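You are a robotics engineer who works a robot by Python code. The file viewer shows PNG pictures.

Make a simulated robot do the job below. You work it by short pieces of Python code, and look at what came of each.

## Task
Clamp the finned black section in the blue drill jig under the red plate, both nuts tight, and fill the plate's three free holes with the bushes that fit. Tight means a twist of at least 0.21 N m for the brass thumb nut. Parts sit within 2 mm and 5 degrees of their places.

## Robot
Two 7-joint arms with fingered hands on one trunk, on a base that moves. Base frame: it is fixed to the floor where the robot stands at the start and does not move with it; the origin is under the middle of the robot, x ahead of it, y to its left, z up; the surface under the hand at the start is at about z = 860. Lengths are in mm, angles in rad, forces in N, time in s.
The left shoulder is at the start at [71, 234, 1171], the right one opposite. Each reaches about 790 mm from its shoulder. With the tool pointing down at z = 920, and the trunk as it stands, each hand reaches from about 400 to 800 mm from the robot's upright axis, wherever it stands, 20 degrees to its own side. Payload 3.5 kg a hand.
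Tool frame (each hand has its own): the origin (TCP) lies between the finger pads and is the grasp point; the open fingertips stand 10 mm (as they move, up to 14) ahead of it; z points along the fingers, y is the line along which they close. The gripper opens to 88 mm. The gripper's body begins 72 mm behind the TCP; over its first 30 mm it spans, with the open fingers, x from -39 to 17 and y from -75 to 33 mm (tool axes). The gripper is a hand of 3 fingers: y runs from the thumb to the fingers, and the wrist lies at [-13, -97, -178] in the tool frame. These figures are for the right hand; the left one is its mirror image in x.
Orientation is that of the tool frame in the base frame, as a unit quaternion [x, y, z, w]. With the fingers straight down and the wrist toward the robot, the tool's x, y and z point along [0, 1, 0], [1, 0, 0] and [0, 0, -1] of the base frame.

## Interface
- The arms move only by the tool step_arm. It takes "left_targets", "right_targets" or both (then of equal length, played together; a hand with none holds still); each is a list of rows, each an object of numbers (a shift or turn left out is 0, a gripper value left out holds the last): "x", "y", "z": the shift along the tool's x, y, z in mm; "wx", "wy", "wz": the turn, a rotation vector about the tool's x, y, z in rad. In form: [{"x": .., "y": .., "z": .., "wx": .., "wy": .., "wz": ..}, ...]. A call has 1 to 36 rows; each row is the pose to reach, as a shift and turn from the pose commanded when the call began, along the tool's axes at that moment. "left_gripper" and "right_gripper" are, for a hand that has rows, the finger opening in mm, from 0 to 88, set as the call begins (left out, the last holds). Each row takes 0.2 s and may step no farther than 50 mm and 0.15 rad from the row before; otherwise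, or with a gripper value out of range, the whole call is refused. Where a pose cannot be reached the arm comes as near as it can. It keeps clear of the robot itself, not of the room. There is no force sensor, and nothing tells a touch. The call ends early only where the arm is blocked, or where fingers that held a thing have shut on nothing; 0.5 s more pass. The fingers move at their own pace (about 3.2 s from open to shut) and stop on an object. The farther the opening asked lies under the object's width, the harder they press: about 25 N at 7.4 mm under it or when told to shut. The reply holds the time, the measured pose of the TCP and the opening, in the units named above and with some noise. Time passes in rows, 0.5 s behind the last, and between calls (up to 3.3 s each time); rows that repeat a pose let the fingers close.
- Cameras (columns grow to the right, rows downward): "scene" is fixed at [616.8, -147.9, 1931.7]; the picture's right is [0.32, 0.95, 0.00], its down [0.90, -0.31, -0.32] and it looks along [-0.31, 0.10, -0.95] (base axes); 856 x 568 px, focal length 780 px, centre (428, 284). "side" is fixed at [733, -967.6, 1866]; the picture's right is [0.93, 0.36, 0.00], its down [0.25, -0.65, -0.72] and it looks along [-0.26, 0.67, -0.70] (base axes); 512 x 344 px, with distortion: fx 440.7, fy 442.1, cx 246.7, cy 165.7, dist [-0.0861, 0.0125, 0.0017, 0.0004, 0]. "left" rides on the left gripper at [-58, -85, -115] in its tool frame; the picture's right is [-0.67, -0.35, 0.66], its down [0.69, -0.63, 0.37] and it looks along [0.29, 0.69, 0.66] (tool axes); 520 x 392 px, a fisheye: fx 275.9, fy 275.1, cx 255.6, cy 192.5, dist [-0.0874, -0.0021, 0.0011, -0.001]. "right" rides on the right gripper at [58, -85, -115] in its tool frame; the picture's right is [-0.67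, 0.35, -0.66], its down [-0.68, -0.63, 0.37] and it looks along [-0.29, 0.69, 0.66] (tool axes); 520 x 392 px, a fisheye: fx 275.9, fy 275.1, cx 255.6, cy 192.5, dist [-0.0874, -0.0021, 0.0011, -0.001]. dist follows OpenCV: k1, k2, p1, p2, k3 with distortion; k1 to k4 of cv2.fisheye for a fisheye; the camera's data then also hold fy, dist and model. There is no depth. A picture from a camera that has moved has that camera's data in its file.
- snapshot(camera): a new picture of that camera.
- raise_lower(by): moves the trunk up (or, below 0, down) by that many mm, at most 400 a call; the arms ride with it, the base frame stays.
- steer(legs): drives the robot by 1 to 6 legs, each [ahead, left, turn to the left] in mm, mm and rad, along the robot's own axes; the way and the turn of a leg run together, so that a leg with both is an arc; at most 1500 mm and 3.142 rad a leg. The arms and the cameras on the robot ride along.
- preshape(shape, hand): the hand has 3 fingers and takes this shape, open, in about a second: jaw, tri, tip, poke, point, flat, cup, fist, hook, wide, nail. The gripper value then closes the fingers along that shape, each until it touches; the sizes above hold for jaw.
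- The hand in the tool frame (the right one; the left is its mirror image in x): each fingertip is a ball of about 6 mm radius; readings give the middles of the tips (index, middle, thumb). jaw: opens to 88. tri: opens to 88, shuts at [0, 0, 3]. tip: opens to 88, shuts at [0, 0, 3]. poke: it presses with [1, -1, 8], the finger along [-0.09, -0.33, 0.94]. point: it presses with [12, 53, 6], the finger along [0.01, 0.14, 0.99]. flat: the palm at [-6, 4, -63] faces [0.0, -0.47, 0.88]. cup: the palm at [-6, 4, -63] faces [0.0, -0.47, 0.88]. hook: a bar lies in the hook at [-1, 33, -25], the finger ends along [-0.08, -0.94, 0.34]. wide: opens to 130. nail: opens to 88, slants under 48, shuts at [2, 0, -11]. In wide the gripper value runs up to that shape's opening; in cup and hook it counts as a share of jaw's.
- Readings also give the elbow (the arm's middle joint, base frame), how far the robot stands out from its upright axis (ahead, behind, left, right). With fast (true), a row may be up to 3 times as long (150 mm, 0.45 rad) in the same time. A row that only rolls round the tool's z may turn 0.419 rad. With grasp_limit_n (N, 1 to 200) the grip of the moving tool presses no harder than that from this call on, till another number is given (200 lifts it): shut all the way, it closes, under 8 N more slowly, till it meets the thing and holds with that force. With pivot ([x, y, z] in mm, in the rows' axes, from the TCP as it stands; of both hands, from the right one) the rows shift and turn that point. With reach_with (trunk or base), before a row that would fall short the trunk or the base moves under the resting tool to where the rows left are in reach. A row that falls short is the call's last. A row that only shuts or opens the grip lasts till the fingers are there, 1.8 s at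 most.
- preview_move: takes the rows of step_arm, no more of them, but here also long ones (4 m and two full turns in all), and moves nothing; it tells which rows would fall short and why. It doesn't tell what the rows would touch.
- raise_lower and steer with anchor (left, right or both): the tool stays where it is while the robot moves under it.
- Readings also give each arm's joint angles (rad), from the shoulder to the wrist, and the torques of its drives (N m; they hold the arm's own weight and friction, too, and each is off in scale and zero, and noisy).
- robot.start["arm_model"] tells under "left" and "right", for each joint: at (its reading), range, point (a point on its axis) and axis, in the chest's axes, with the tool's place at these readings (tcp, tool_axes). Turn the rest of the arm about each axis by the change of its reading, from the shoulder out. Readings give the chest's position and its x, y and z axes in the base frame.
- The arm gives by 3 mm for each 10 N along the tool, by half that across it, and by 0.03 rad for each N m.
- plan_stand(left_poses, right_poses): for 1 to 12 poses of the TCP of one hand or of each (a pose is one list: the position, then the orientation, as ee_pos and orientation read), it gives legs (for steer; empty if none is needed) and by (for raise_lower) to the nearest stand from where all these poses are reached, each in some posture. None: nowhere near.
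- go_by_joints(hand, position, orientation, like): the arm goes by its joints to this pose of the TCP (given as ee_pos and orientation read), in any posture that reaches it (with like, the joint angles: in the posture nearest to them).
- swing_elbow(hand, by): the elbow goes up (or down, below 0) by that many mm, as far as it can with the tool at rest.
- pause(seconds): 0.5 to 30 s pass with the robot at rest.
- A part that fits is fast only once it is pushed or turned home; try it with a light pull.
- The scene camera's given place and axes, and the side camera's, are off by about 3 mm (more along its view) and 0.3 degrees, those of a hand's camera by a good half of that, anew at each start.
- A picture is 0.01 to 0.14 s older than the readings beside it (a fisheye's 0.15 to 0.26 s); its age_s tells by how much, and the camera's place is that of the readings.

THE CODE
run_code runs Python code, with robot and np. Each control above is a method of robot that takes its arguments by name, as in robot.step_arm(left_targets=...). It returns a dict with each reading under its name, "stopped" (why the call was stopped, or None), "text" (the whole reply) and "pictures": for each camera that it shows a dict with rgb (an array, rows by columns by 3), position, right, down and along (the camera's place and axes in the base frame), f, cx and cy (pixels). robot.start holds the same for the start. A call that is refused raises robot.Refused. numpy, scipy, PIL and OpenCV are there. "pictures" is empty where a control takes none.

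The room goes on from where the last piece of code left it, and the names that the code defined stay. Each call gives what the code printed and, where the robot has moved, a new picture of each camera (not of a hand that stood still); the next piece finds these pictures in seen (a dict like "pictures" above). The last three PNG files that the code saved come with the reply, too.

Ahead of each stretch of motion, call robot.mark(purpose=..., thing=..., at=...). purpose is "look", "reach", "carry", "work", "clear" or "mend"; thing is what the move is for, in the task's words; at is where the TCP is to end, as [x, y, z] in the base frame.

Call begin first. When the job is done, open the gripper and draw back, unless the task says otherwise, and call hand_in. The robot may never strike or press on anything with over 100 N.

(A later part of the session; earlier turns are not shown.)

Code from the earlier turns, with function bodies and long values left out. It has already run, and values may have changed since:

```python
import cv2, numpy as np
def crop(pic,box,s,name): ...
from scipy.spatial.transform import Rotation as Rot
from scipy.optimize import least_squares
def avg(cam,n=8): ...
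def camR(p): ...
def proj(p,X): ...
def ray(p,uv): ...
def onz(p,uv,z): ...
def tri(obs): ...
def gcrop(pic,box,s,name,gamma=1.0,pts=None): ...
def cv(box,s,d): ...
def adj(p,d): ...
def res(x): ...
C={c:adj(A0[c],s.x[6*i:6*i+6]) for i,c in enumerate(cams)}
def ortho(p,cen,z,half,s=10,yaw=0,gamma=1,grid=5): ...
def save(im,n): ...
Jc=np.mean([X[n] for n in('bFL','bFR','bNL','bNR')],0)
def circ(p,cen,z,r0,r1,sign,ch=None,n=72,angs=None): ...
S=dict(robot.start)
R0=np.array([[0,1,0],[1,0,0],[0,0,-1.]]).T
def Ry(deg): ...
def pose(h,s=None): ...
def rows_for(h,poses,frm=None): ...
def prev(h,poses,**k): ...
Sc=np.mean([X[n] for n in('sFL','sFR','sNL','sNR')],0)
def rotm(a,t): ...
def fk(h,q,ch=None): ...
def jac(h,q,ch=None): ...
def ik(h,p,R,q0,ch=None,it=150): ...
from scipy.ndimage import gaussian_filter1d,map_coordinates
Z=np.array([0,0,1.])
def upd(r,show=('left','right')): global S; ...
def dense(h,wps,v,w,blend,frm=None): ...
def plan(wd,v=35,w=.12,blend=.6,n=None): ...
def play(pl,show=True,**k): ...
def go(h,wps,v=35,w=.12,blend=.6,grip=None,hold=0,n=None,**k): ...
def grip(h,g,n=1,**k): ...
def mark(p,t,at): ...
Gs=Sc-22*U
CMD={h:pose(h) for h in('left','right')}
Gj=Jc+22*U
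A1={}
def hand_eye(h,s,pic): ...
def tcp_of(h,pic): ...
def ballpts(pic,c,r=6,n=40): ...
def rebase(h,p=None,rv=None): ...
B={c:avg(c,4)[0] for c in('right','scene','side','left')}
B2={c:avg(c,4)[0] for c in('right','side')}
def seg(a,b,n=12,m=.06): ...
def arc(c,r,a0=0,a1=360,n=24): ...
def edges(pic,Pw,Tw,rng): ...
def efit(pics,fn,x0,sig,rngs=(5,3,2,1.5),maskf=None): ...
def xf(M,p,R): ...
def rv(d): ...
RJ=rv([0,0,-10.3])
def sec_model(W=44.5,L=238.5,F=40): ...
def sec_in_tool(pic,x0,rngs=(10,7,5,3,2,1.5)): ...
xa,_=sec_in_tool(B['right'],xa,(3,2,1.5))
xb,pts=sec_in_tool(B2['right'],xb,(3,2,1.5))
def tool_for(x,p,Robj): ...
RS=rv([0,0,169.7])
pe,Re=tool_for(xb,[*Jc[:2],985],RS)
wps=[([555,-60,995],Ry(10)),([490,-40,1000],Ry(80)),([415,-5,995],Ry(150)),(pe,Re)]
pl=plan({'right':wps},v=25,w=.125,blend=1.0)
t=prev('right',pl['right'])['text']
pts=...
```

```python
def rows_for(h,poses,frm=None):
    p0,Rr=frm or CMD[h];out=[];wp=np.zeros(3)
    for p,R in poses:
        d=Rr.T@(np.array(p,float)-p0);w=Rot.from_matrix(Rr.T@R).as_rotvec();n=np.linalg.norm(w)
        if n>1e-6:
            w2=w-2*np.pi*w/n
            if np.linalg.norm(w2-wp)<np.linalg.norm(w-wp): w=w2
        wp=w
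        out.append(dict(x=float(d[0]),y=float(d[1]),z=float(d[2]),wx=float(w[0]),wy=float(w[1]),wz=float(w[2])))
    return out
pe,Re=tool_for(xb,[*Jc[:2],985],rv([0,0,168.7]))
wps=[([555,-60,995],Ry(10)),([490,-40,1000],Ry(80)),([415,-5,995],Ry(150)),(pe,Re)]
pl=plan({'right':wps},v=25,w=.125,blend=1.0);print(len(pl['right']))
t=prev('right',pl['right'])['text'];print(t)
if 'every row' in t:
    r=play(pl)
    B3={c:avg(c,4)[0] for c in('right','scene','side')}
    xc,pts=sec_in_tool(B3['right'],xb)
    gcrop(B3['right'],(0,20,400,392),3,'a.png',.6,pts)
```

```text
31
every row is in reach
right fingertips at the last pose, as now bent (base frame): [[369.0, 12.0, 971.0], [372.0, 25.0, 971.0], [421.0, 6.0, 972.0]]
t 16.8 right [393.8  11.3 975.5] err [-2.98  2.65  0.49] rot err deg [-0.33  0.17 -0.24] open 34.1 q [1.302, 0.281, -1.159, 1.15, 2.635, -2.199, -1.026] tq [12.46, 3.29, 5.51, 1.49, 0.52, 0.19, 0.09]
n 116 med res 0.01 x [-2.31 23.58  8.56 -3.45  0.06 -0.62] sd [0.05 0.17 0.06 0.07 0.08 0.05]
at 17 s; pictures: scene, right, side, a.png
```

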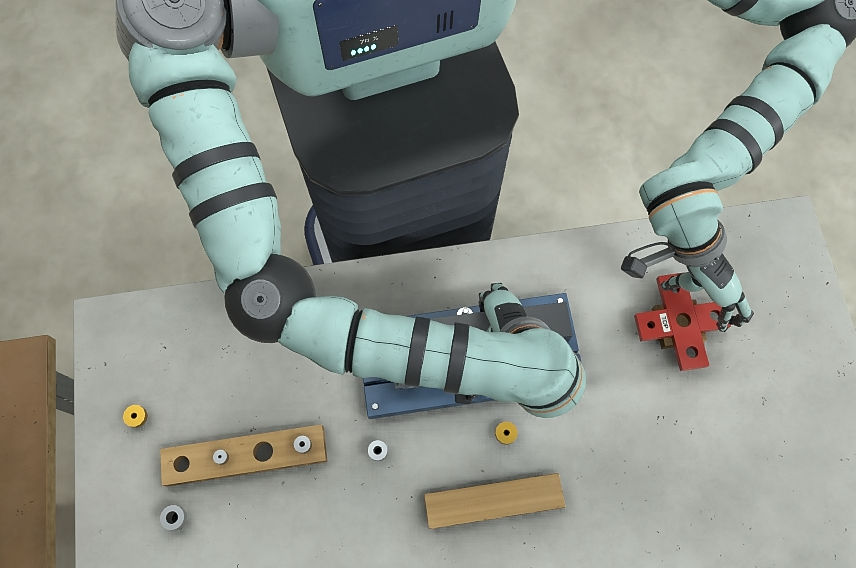

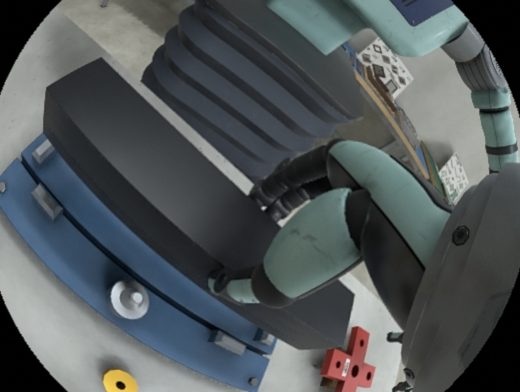

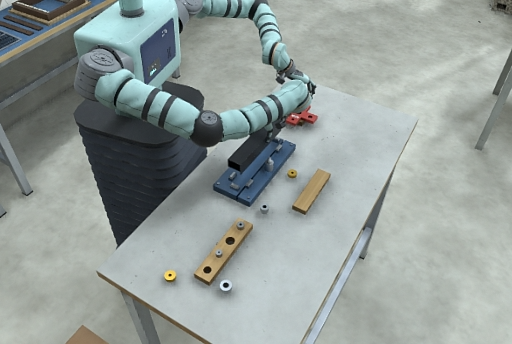

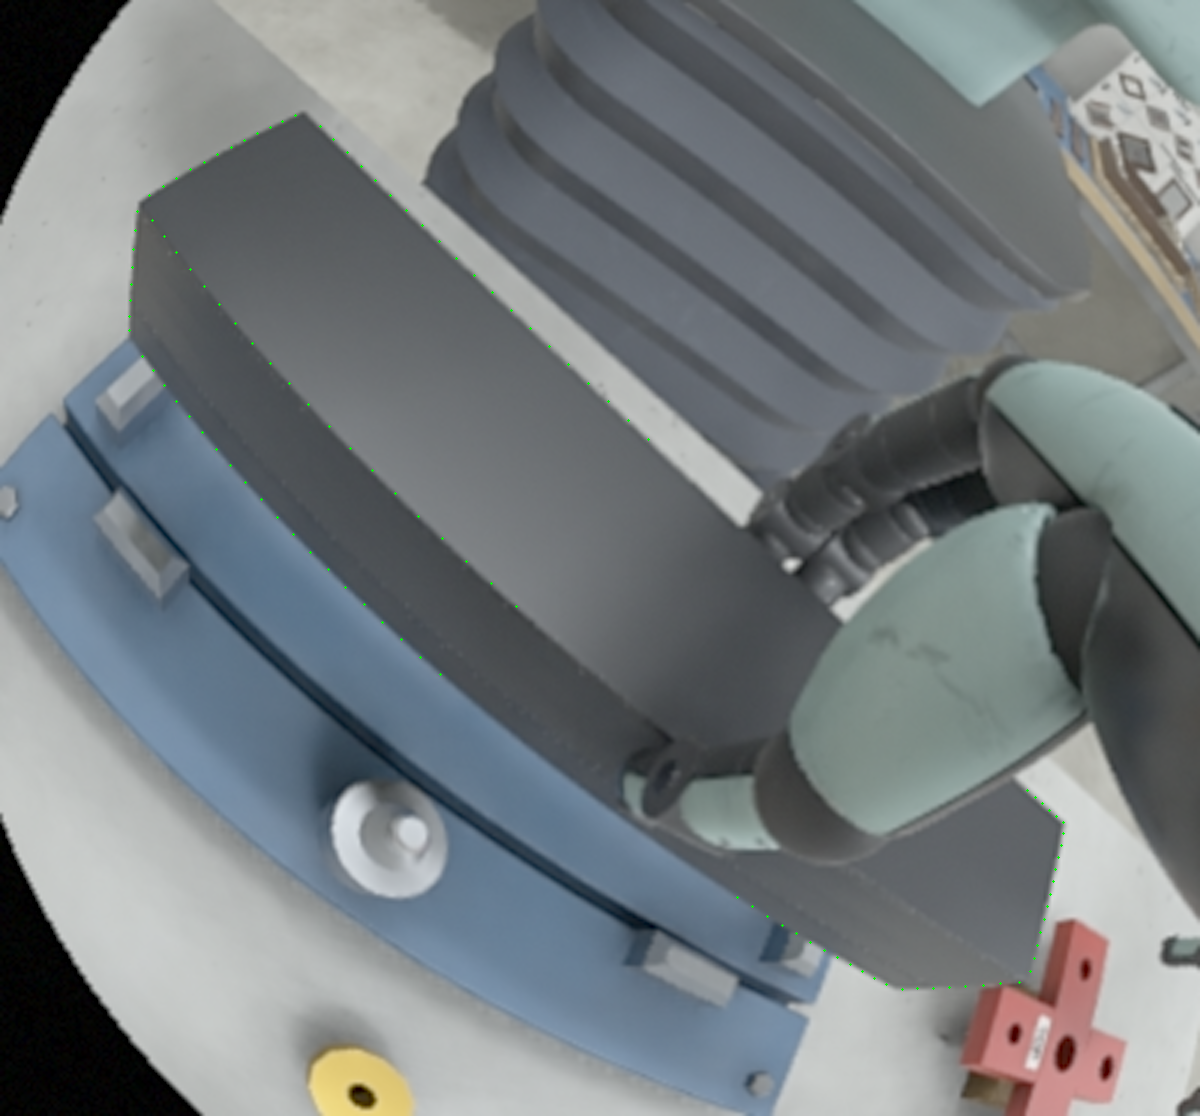

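```python
def jig_parts(g):
    a,b,s0,s1,d,hp,rF,rN=g
    return dict(far=seg((a,-b,0),(a,b,0),30,.03),near=seg((-a,-b,0),(-a,-20,0),15),nearL=seg((-a,20,0),(-a,b,0),15),
      eRf=seg((s1,-b,0),(a,-b,0),10),eLf=seg((s1,b,0),(a,b,0),10),eRn=seg((-a,-b,0),(s0,-b,0),12),eLn=seg((-a,b,0),(s0,b,0),12),
      eRs=seg((-5,-b,0),(s0,-b,0),6),eLs=seg((2,b,0),(s0,b,0),5),
      s0=np.vstack([seg((s0,-70,0),(s0,-22,0),8),seg((s0,22,0),(s0,70,0),8),seg((s0,-b,0),(s0,-120,0),4),seg((s0,125,0),(s0,b,0),4)]),
      s1=np.vstack([seg((s1,-70,0),(s1,-22,0),8),seg((s1,22,0),(s1,70,0),8),seg((s1,-b,0),(s1,-120,0),4),seg((s1,125,0),(s1,b,0),4)]),
      poF=arc((d,0,hp),rF),poN=arc((-d,0,hp),rN))
def jm(g,keys):
    Pp=jig_parts(g);return np.vstack([Pp[k] for k in keys.split()])
views=[(C['scene'],'far near nearL eRf eLf eRn s0 s1 poF poN'),(C['left'],'far nearL eLf eLn s0 s1 poF poN'),(C['right'],'far near eRf eRn eLf s0 s1 poF'),(B3['right'],'far eRf eLf eRs eLs s0 s1 poF')]
g0=[66.3,149,18.5,23.5,45.7,30,13.8,11.5]
def fn(x): return [(adj(pc,np.r_[x[12+6*i:15+6*i],np.radians(x[15+6*i:18+6*i])]),xf(jm(x[:8],k),x[8:11],rv([0,0,x[11]]))) for i,(pc,k) in enumerate(views)]
x=efit(None,fn,np.r_[g0,Jc[:2],887,-10.3,np.zeros(24)],np.r_[[3]*8,5,5,5,1,[1.5,1.5,1.5,.1,.1,.1]*3,2,2,2,.3,.3,.3],(3,2,1.5,1.2))
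GJ=x[:8];Jp=x[8:11];Jyaw=x[11];print(GJ,Jp,Jyaw,x[12:].reshape(4,6))
F=fn(x)
gcrop(B3['right'],(0,120,300,392),4,'a.png',.7,proj(F[3][0],F[3][1][:,:3]))
save(np.vstack([ortho(F[i][0],Jp,Jp[2],(50,160),s=5,yaw=np.radians(Jyaw),grid=10,gamma=.7) for i in(1,2,3)]),'b.png')
gcrop(B3['right'],(100,270,160,330),14,'c.png',1)
```

```text
n 608 med res 0.1 x [ 65.6  148.46  19.02  24.08  45.82  29.78  13.51  11.04 394.96 -14.51 886.71 -10.27  -0.24   6.29   0.24  -0.36  -0.03   0.1    0.53  -0.39  -2.36  -0.01
  -0.01  -0.02   0.3    0.27   0.94  -0.05   0.03  -0.02  -2.42  -0.4   -0.38   0.3   -0.    -0.58] sd [0.18 0.39 0.09 0.1  0.13 0.34 0.05 0.08 1.12 1.06 2.01 0.08 1.31 3.32 1.49 0.17 0.07 0.09 1.15 1.1  1.43 0.09 0.09 0.08 1.17 1.11 1.43 0.1  0.1  0.08 1.22
 1.06 1.6  0.06 0.17 0.09]
[ 65.6  148.46  19.02  24.08  45.82  29.78  13.51  11.04] [394.96 -14.51 886.71] -10.269061355754818 [[-0.24  6.29  0.24 -0.36 -0.03  0.1 ]
 [ 0.53 -0.39 -2.36 -0.01 -0.01 -0.02]
 [ 0.3   0.27  0.94 -0.05  0.03 -0.02]
 [-2.42 -0.4  -0.38  0.3  -0.   -0.58]]
at 17 s; pictures: a.png, b.png, c.png
```

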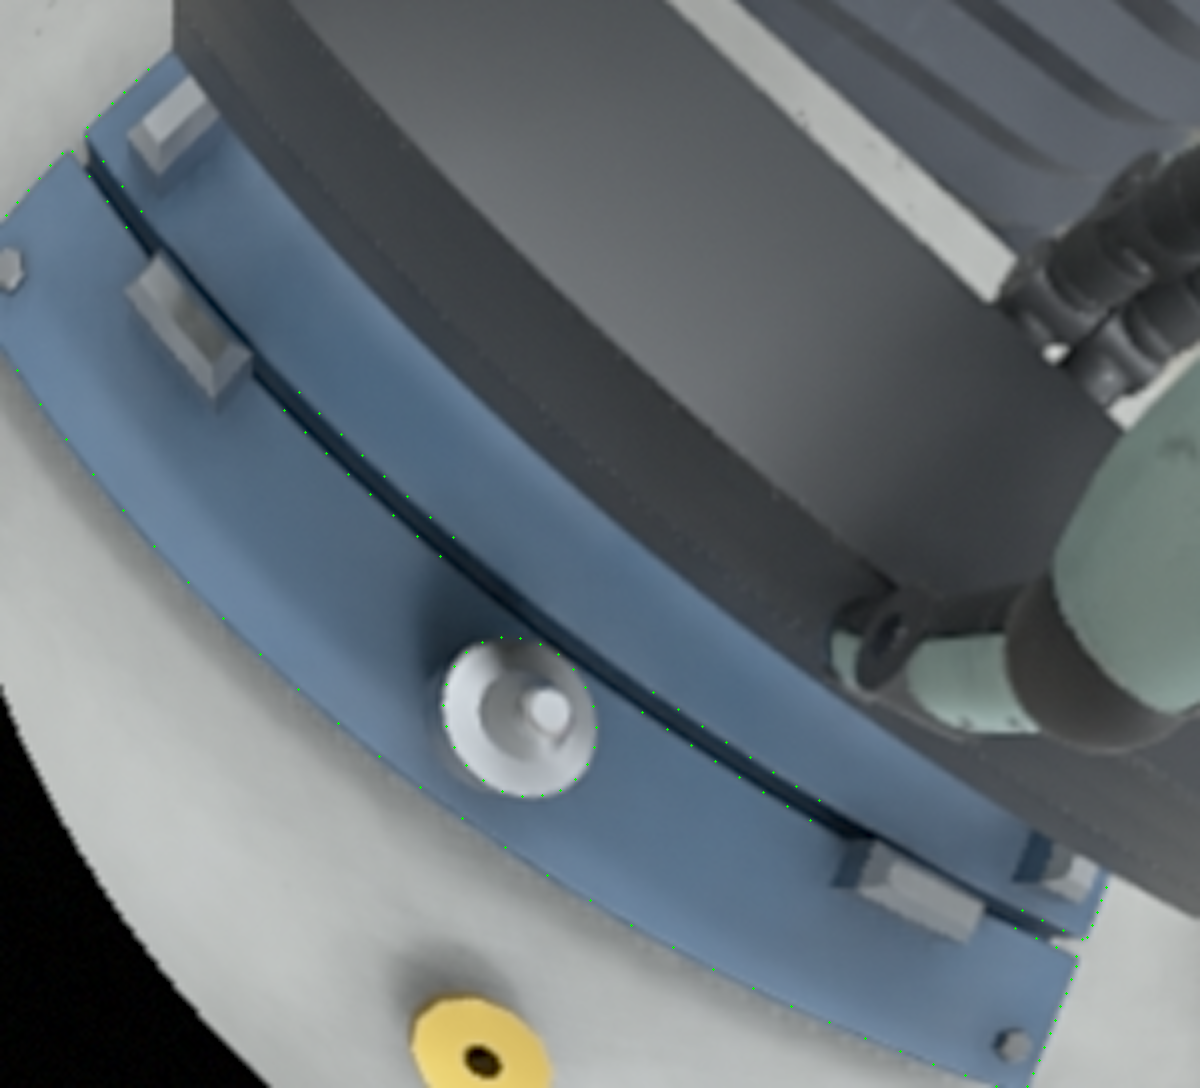

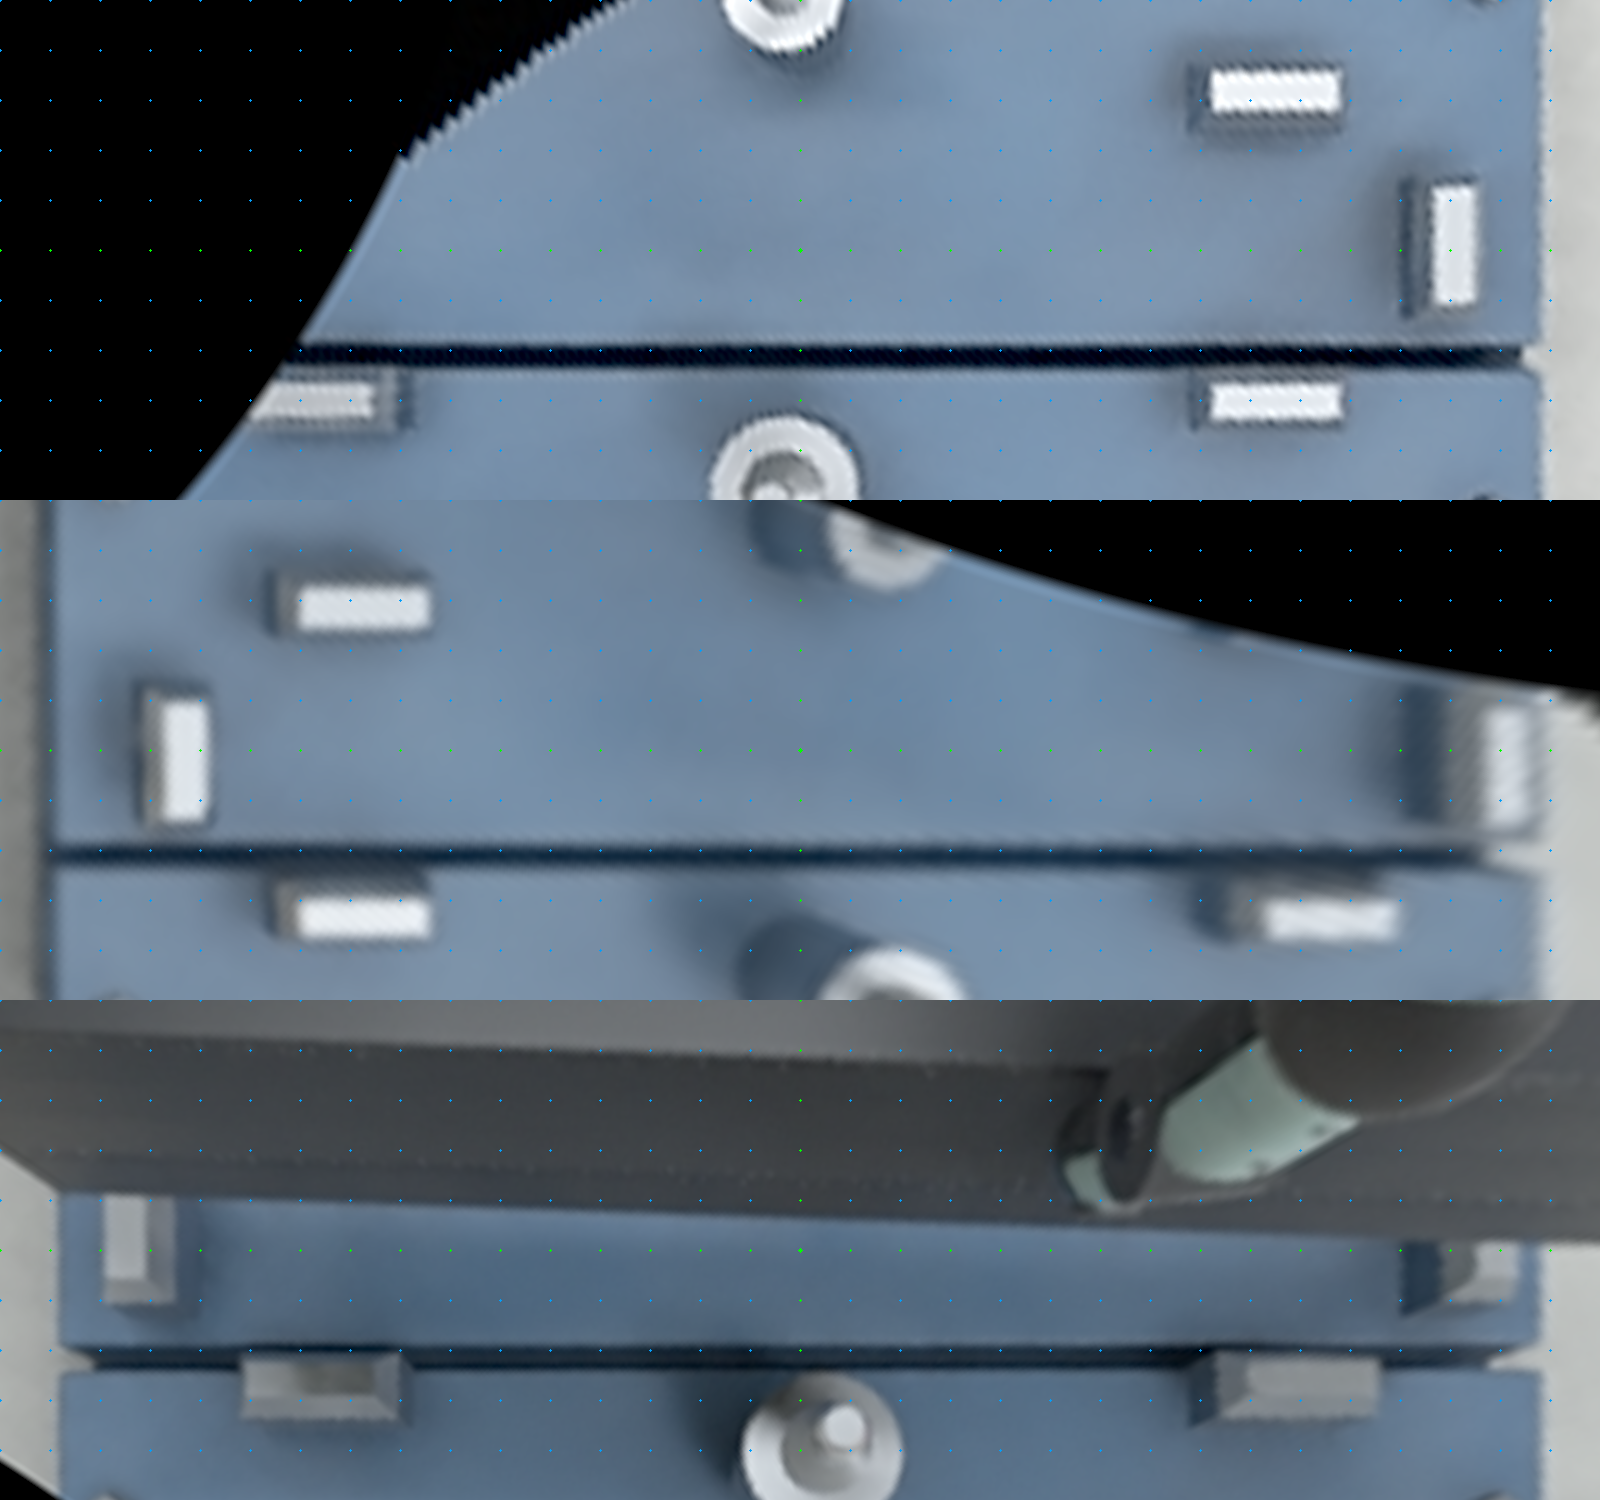

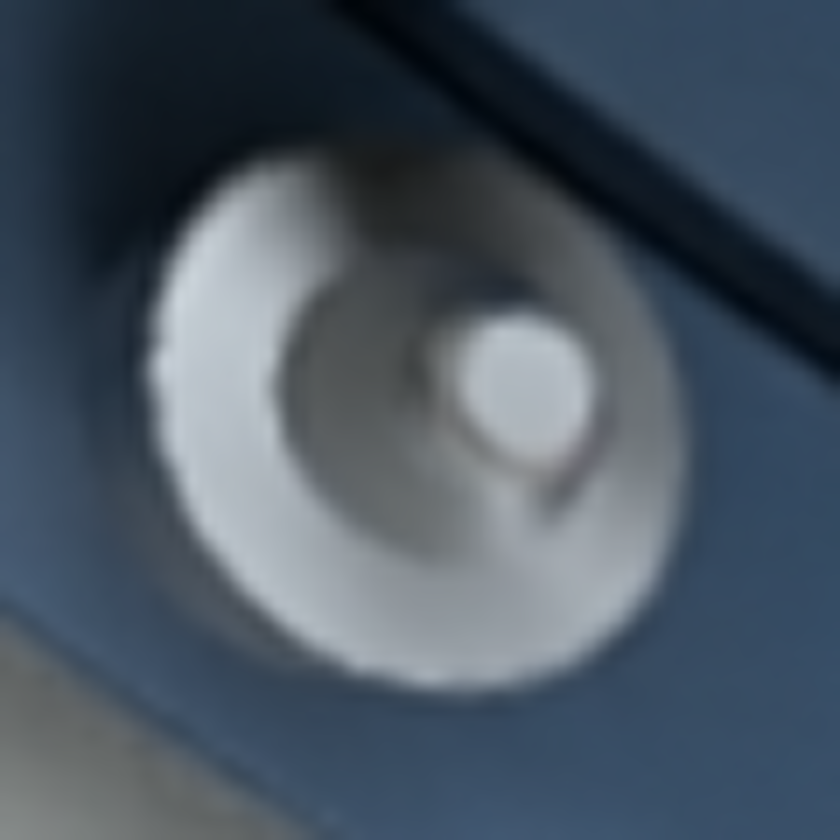

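```python
RJ=rv([0,0,Jyaw]);RS=rv([0,0,Jyaw+180]);V=RJ[:,0];U=RJ[:,1]
def locate(pic,M,x0=None,rngs=(7,5,3,2,1.5,1.2),maskf=None,sig=(4,4,4,.5,.5,.7)):
    f=lambda x:[(adj(pic,np.r_[x[:3],np.radians(x[3:])]),M)]
    x=efit(None,f,np.zeros(6) if x0 is None else x0,sig,rngs,maskf);return f(x)[0][0],x
def sec_state(keys='far eRf eLf eRs eLs s0 s1 poF',x0=None):
    global xc,dcam
    pic=avg('right',3)[0];M=xf(jm(GJ,keys),Jp,RJ)
    cam,dcam=locate(pic,M,x0,rngs=(3,2.5,2,1.5,1.2));xc,pts=sec_in_tool(cam,xc,(5,3,2,1.5))
    p,R=tcp_of('right',cam);Rb=R@R0.T
    print('section in jig',RJ.T@(p+Rb@xc[:3]-Jp),np.degrees(Rot.from_matrix(RJ.T@Rb@rv(xc[3:])@RS.T@RJ).as_rotvec()))
    print('tcp',p,'vs cmd',p-CMD['right'][0],np.degrees(Rot.from_matrix(R@CMD['right'][1].T).as_rotvec()))
    gcrop(pic,(0,20,400,392),3,'a.png',.6,np.vstack([pts,proj(cam,M[:,:3])]))
    return p,R,cam
p,R,cam=sec_state(x0=x[30:36]);CMD['right']=(p,R)
go('right',[tool_for(xc,Jp+57*Z,RS)],v=12,blend=.6)
p,R,cam=sec_state(x0=dcam)
```

```text
n 124 med res 0.1 x [-2.36 -0.42 -0.4   0.3   0.02 -0.6 ] sd [0.5  0.19 0.18 0.05 0.14 0.03]
n 116 med res 0.01 x [-2.32 23.58  8.56 -3.44  0.05 -0.62] sd [0.05 0.17 0.06 0.07 0.07 0.05]
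section in jig [-4.7   4.05 98.96] [ 0.62  0.18 -2.23]
tcp [393.51  13.43 975.96] vs cmd [-3.27  4.78  0.95] [ 0.12  0.01 -0.82]
t 18.4 right [398.2   6.6 933.7] err [ 1.68 -1.97 -0.04] rot err deg [-0.39 -0.06  0.81] open 34.1 q [1.241, 0.222, -1.169, 1.049, 2.541, -2.21, -1.129] tq [11.58, 3.6, 5.02, 1.43, 0.36, 0.03, 0.04]
n 118 med res 0.11 x [-1.5   2.02  0.32  0.08  0.64 -0.41] sd [0.31 0.14 0.15 0.04 0.11 0.03]
n 114 med res 0.01 x [-2.36 23.4   8.61 -3.33  0.07 -0.57] sd [0.05 0.18 0.06 0.08 0.08 0.05]
section in jig [ 0.22  0.07 57.91] [-0.46  0.35  0.5 ]
tcp [396.43   8.39 934.5 ] vs cmd [-0.09 -0.18  0.75] [-0.28  0.43  0.45]
at 18 s; pictures: scene, right, side, a.png
```

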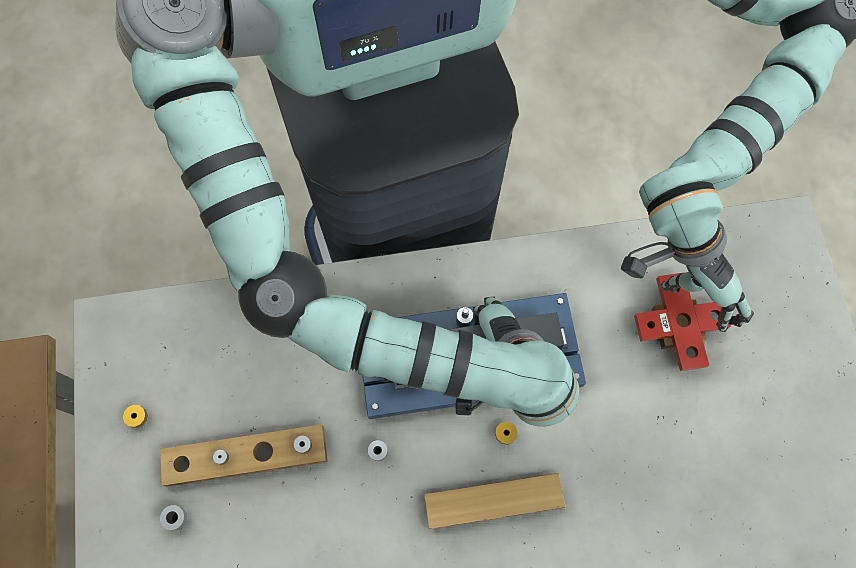

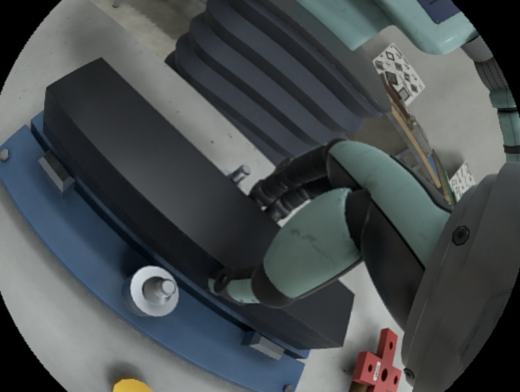

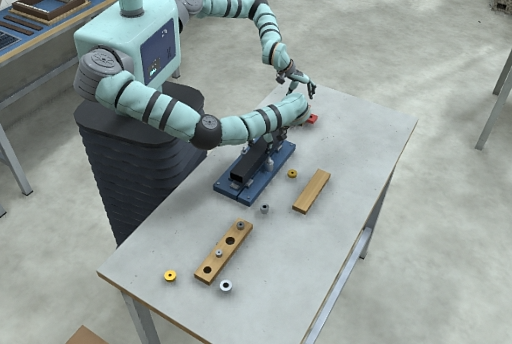

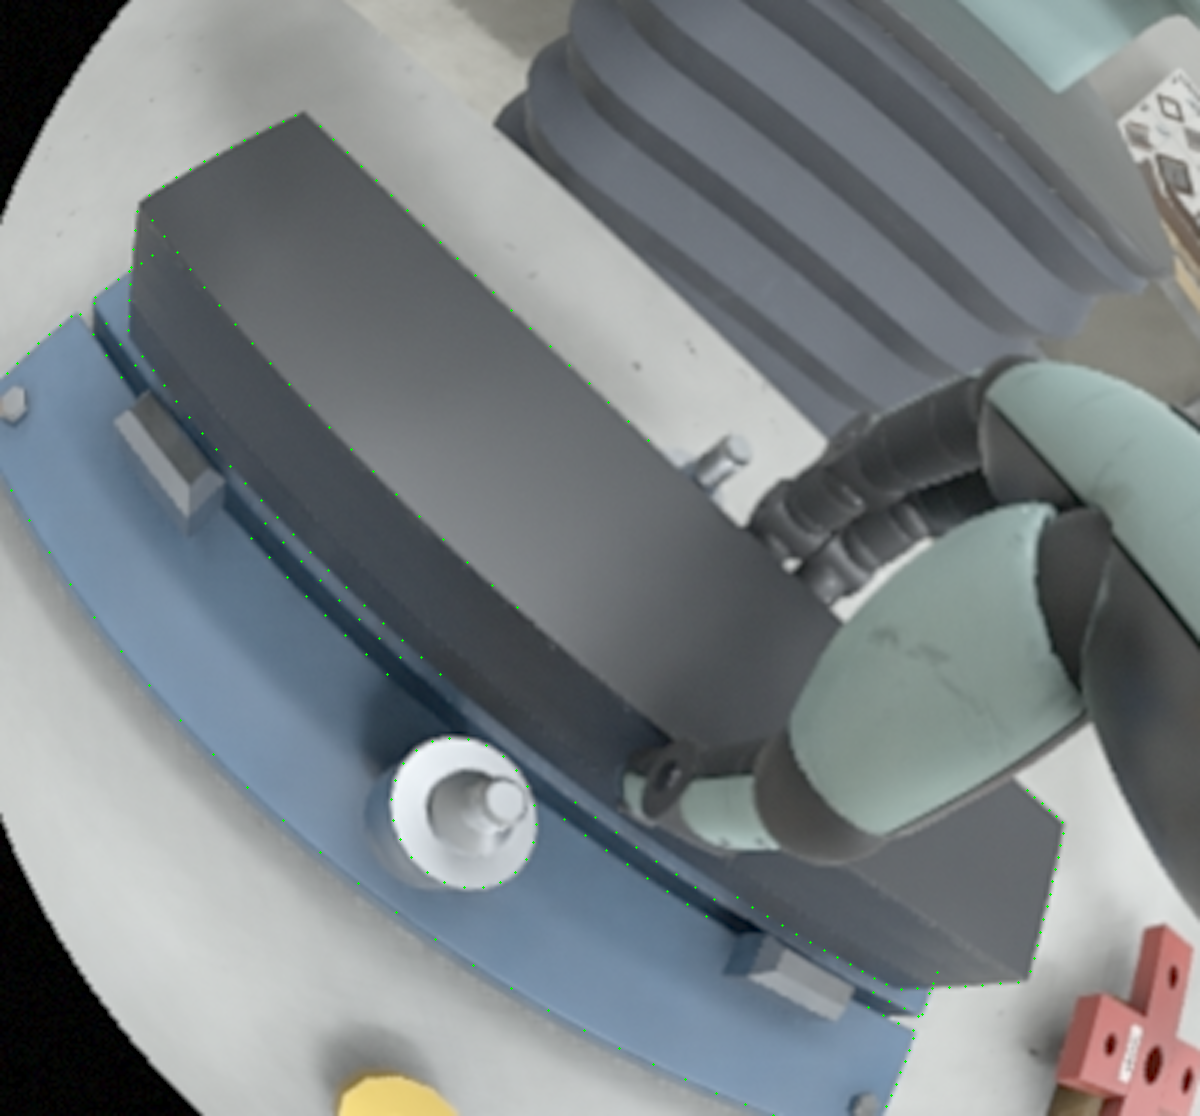

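```python
CMD['right']=(p,R)
go('right',[(*tool_for(xc,Jp+53*Z,RS),),tool_for(xc,Jp+43.5*Z,RS)],v=5,blend=.4)
p,R,cam=sec_state('far eRf eLf s1 poF',x0=dcam)
```

```text
t 19.7 right [399.6   5.9 917.8] err [ 3.12 -2.52 -2.45] rot err deg [-0.1  -0.18  0.54] open 34.1 q [1.213, 0.208, -1.159, 1.021, 2.494, -2.189, -1.166] tq [11.74, 3.22, 5.0, 1.96, 0.4, 0.12, 0.06]
n 82 med res 0.2 x [-2.95  2.53 -0.35 -0.08  0.54  0.13] sd [0.36 0.14 0.18 0.05 0.15 0.04]
n 103 med res 0.13 x [-3.   19.37  9.77 -1.73  0.28  0.55] sd [0.07 0.3  0.1  0.13 0.13 0.09]
section in jig [ 0.04  4.64 43.75] [-1.65  0.01  1.65]
tcp [395.8    9.05 919.57] vs cmd [-0.67  0.63 -0.69] [-0.01  0.21  0.53]
at 20 s; pictures: scene, right, side, a.png
```

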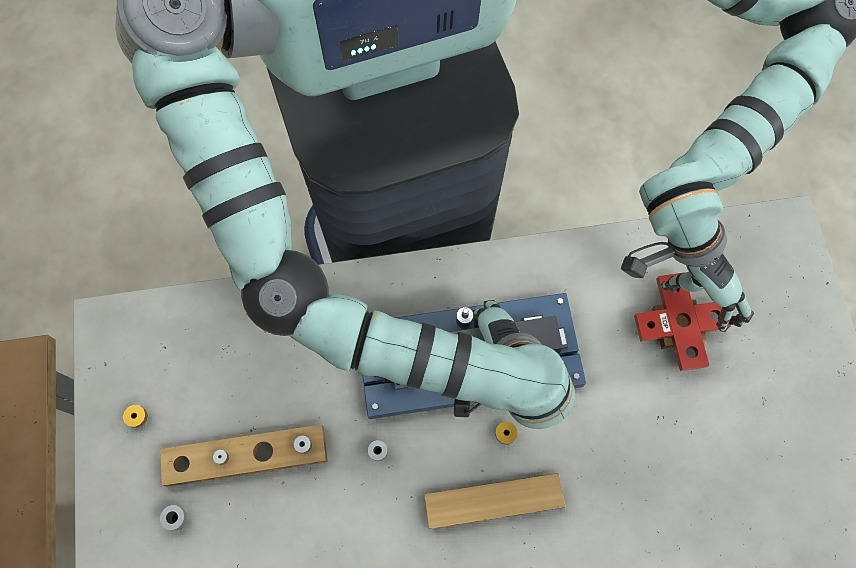

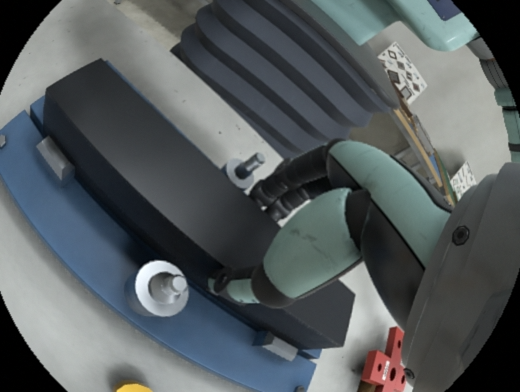

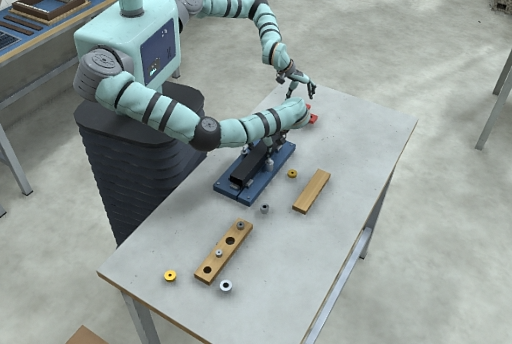

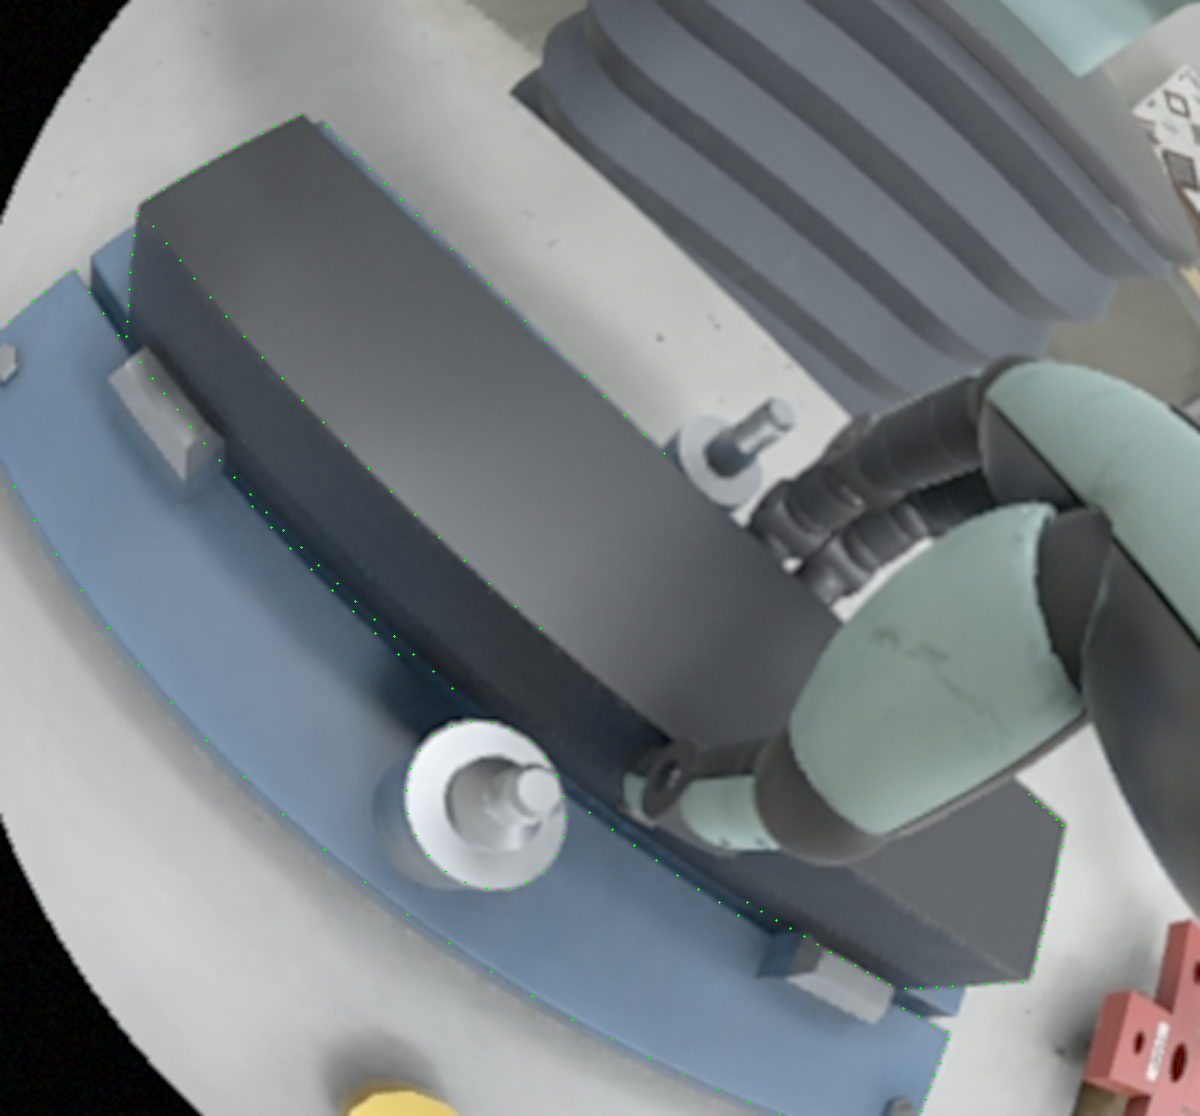

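```python
B4=avg('right',4)[0]
cam4=adj(B4,np.r_[dcam[:3],np.radians(dcam[3:])])
cam3=F[3][0]
def jig_parts(g):
    a,b,s0,s1,d,hp,rF,rN=g
    return dict(far=seg((a,-b,0),(a,b,0),30,.03),near=seg((-a,-b,0),(-a,-20,0),15),nearL=seg((-a,20,0),(-a,b,0),15),nearS=seg((-a,-b,0),(-a,-90,0),10),
      eRf=seg((s1,-b,0),(a,-b,0),10),eLf=seg((s1,b,0),(a,b,0),10),eRn=seg((-a,-b,0),(s0,-b,0),12),eLn=seg((-a,b,0),(s0,b,0),12),
      eRs=seg((7,-b,0),(s0,-b,0),6),eLs=seg((8,b,0),(s0,b,0),5),
      s0=np.vstack([seg((s0,-70,0),(s0,-22,0),8),seg((s0,22,0),(s0,70,0),8),seg((s0,-b,0),(s0,-120,0),4),seg((s0,125,0),(s0,b,0),4)]),
      s1=np.vstack([seg((s1,-70,0),(s1,-22,0),8),seg((s1,22,0),(s1,70,0),8),seg((s1,-b,0),(s1,-120,0),4),seg((s1,125,0),(s1,b,0),4)]),
      poF=arc((d,0,hp),rF),poN=arc((-d,0,hp),rN),poNs=arc((-d,0,hp),rN,-150,100,18))
views=[(C['scene'],'far near nearL eRf eLf eRn poF poN'),(C['left'],'far nearL eLf eLn poF poN'),(cam3,'far eRf eLf eRs eLs s0 s1 poF'),(cam4,'far eRf eLf eRs eLs s1 poF poNs nearS')]
x=efit(None,fn,np.r_[GJ,Jp,Jyaw,np.zeros(24)],np.r_[[1]*8,.01,.01,.01,.001,[3,3,3,.2,.2,.2]*2,[2,2,2,.5,.5,.5]*2],(2,1.5,1.2,1))
F2=fn(x);print(x[:8],x[12:].reshape(4,6))
cam=F2[3][0]
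def sec_model(W=44.34,L=238.5,F=41.73):
    w,l=W/2,L/2
    return np.vstack([seg((-w,l,0),(w,l,0)),seg((-w,-l,0),(w,-l,0)),seg((w,10,0),(w,l,0),20),seg((w,-l,0),(w,-100,0),6),seg((-w,-10,0),(-w,60,0),20),
      seg((-w,-l,0),(-w,-70,0)),seg((-w,l,0),(-w,l,-25),8),seg((-w,-l,0),(-w,-l,-20),8)])
xc,pts=sec_in_tool(cam,[-2.36,23.4,8.61,-3.33,.07,-.57],(2,1.5,1.2,1,1))
p,R=tcp_of('right',cam);Rb=R@R0.T
print('section in jig',RJ.T@(p+Rb@xc[:3]-Jp),np.degrees(Rot.from_matrix(RJ.T@Rb@rv(xc[3:])@RS.T@RJ).as_rotvec()))
print('tcp',p,'vs cmd',p-CMD['right'][0],np.degrees(Rot.from_matrix(R@CMD['right'][1].T).as_rotvec()))
gcrop(B4,(0,20,400,392),3,'a.png',.6,np.vstack([pts,proj(cam,F2[3][1][:,:3])]))
gcrop(B4,(215,140,285,200),14,'b.png',.8)
```

```text
n 495 med res 0.1 x [ 65.43 148.46  19.49  24.58  46.1   29.71  13.55  11.04 394.96 -14.51 886.71 -10.27  -1.18   7.59   0.45  -0.43  -0.09   0.15   6.32   1.26  -1.18  -0.29
   1.01  -0.04  -0.34  -0.06   0.15  -0.01  -0.2   -0.04   0.38  -0.04  -0.2    0.     0.05  -0.01] sd [0.17 0.36 0.12 0.1  0.14 0.16 0.04 0.06 0.01 0.01 0.01 0.   2.5  3.06 2.56 0.16 0.13 0.05 1.43 1.23 0.96 0.21 0.24 0.05 0.62 0.24 0.54 0.05 0.17 0.03 0.35
 0.16 0.4  0.04 0.1  0.03]
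[ 65.43 148.46  19.49  24.58  46.1   29.71  13.55  11.04] [[-1.18  7.59  0.45 -0.43 -0.09  0.15]
 [ 6.32  1.26 -1.18 -0.29  1.01 -0.04]
 [-0.34 -0.06  0.15 -0.01 -0.2  -0.04]
 [ 0.38 -0.04 -0.2   0.    0.05 -0.01]]
n 97 med res 0.1 x [-2.48 22.97  8.66 -3.43 -0.33 -0.42] sd [0.07 0.36 0.12 0.16 0.16 0.12]
section in jig [-0.12  0.99 42.73] [0.04 0.66 0.65]
tcp [396.09   9.02 919.45] vs cmd [-0.39  0.6  -0.81] [-0.01  0.27  0.52]
at 20 s; pictures: a.png, b.png
```

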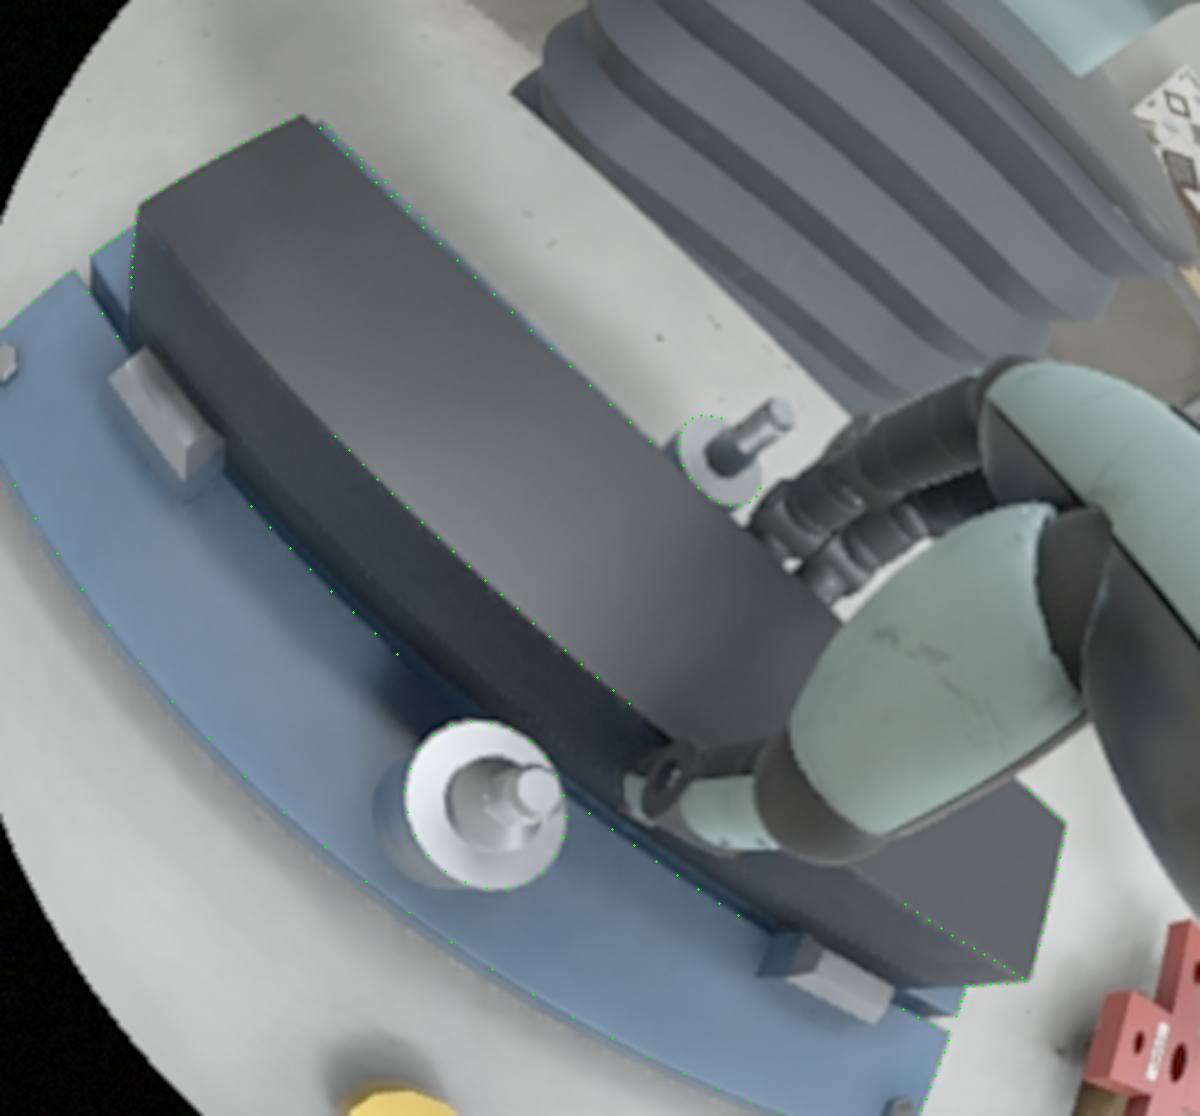

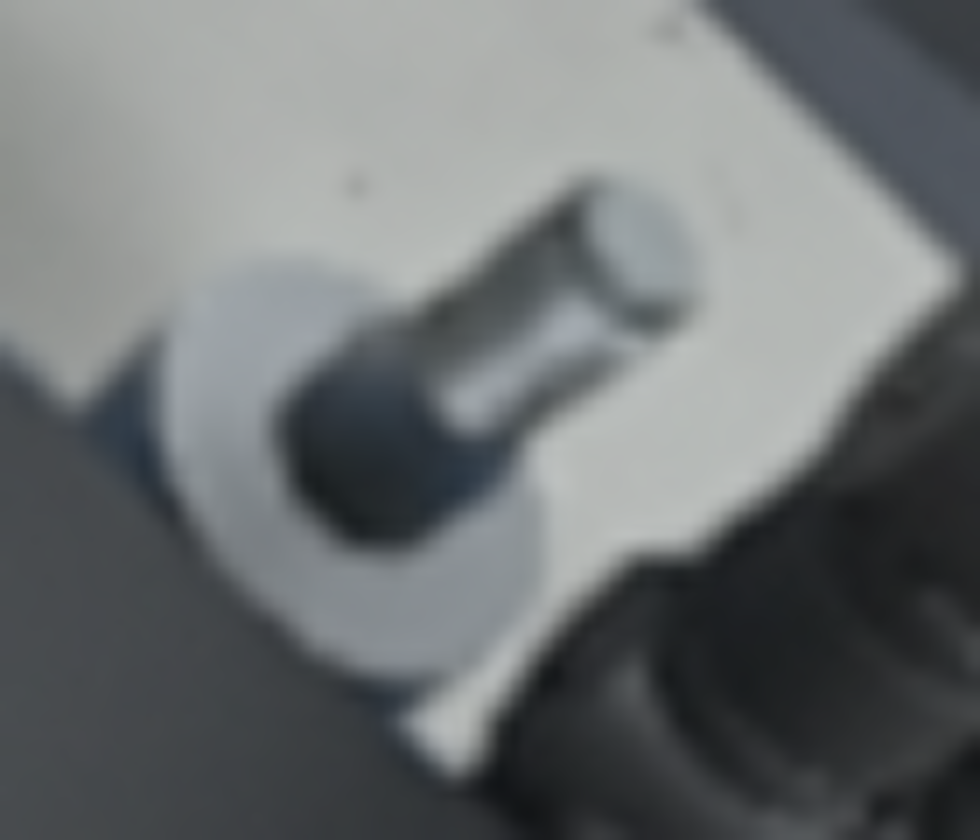

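```python
GJ2=x[:8].copy()
CMD['right']=(p,R);xcm=np.array([-2.42,23.2,8.63,-3.38,-.05,-.5])
go('right',[(*tool_for(xcm,Jp+42*Z,RS),1.2),tool_for(xcm,Jp+30.5*Z,RS)],v=3.5,blend=.4)
B5=avg('right',4)[0]
M=xf(jm(GJ2,'far eRf eLf eRs poF poNs nearS'),Jp,RJ)
cam,dcam=locate(B5,M,dcam,rngs=(5,3,2,1.5,1.2))
xc,pts=sec_in_tool(cam,xcm,(3,2,1.5,1.2,1,1))
p,R=tcp_of('right',cam);Rb=R@R0.T
print('section in jig',RJ.T@(p+Rb@xc[:3]-Jp),np.degrees(Rot.from_matrix(RJ.T@Rb@rv(xc[3:])@RS.T@RJ).as_rotvec()))
print('tcp',p,'vs cmd',p-CMD['right'][0],np.degrees(Rot.from_matrix(R@CMD['right'][1].T).as_rotvec()),S['right_fingertips'])
gcrop(B5,(0,20,400,392),3,'a.png',.6,np.vstack([pts,proj(cam,M[:,:3])]))
```

```text
t 21.4 right [399.4   5.  905.7] err [ 2.98 -3.22 -1.52] rot err deg [-0.07 -0.41 -0.12] open 34.1 q [1.192, 0.195, -1.155, 1.0, 2.452, -2.169, -1.19] tq [11.09, 3.9, 4.45, 1.84, 0.11, -0.22, 0.11]
n 93 med res 0.09 x [-2.81  2.85 -0.44 -0.07  0.47  0.12] sd [0.15 0.1  0.11 0.04 0.06 0.04]
n 98 med res 0.1 x [-2.59 23.28  9.05 -2.39 -0.63 -0.47] sd [0.07 0.32 0.1  0.14 0.14 0.1 ]
section in jig [ 0.66 -0.27 32.6 ] [-1.13  0.49  0.04]
tcp [396.86   7.89 908.84] vs cmd [ 0.44 -0.33  1.62] [-0.15 -0.06  0.03] [[5.1, 24.6, 4.3], [-8.6, 25.9, 2.9], [1.0, -26.0, 3.7]]
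at 21 s; pictures: scene, right, side, a.png
```

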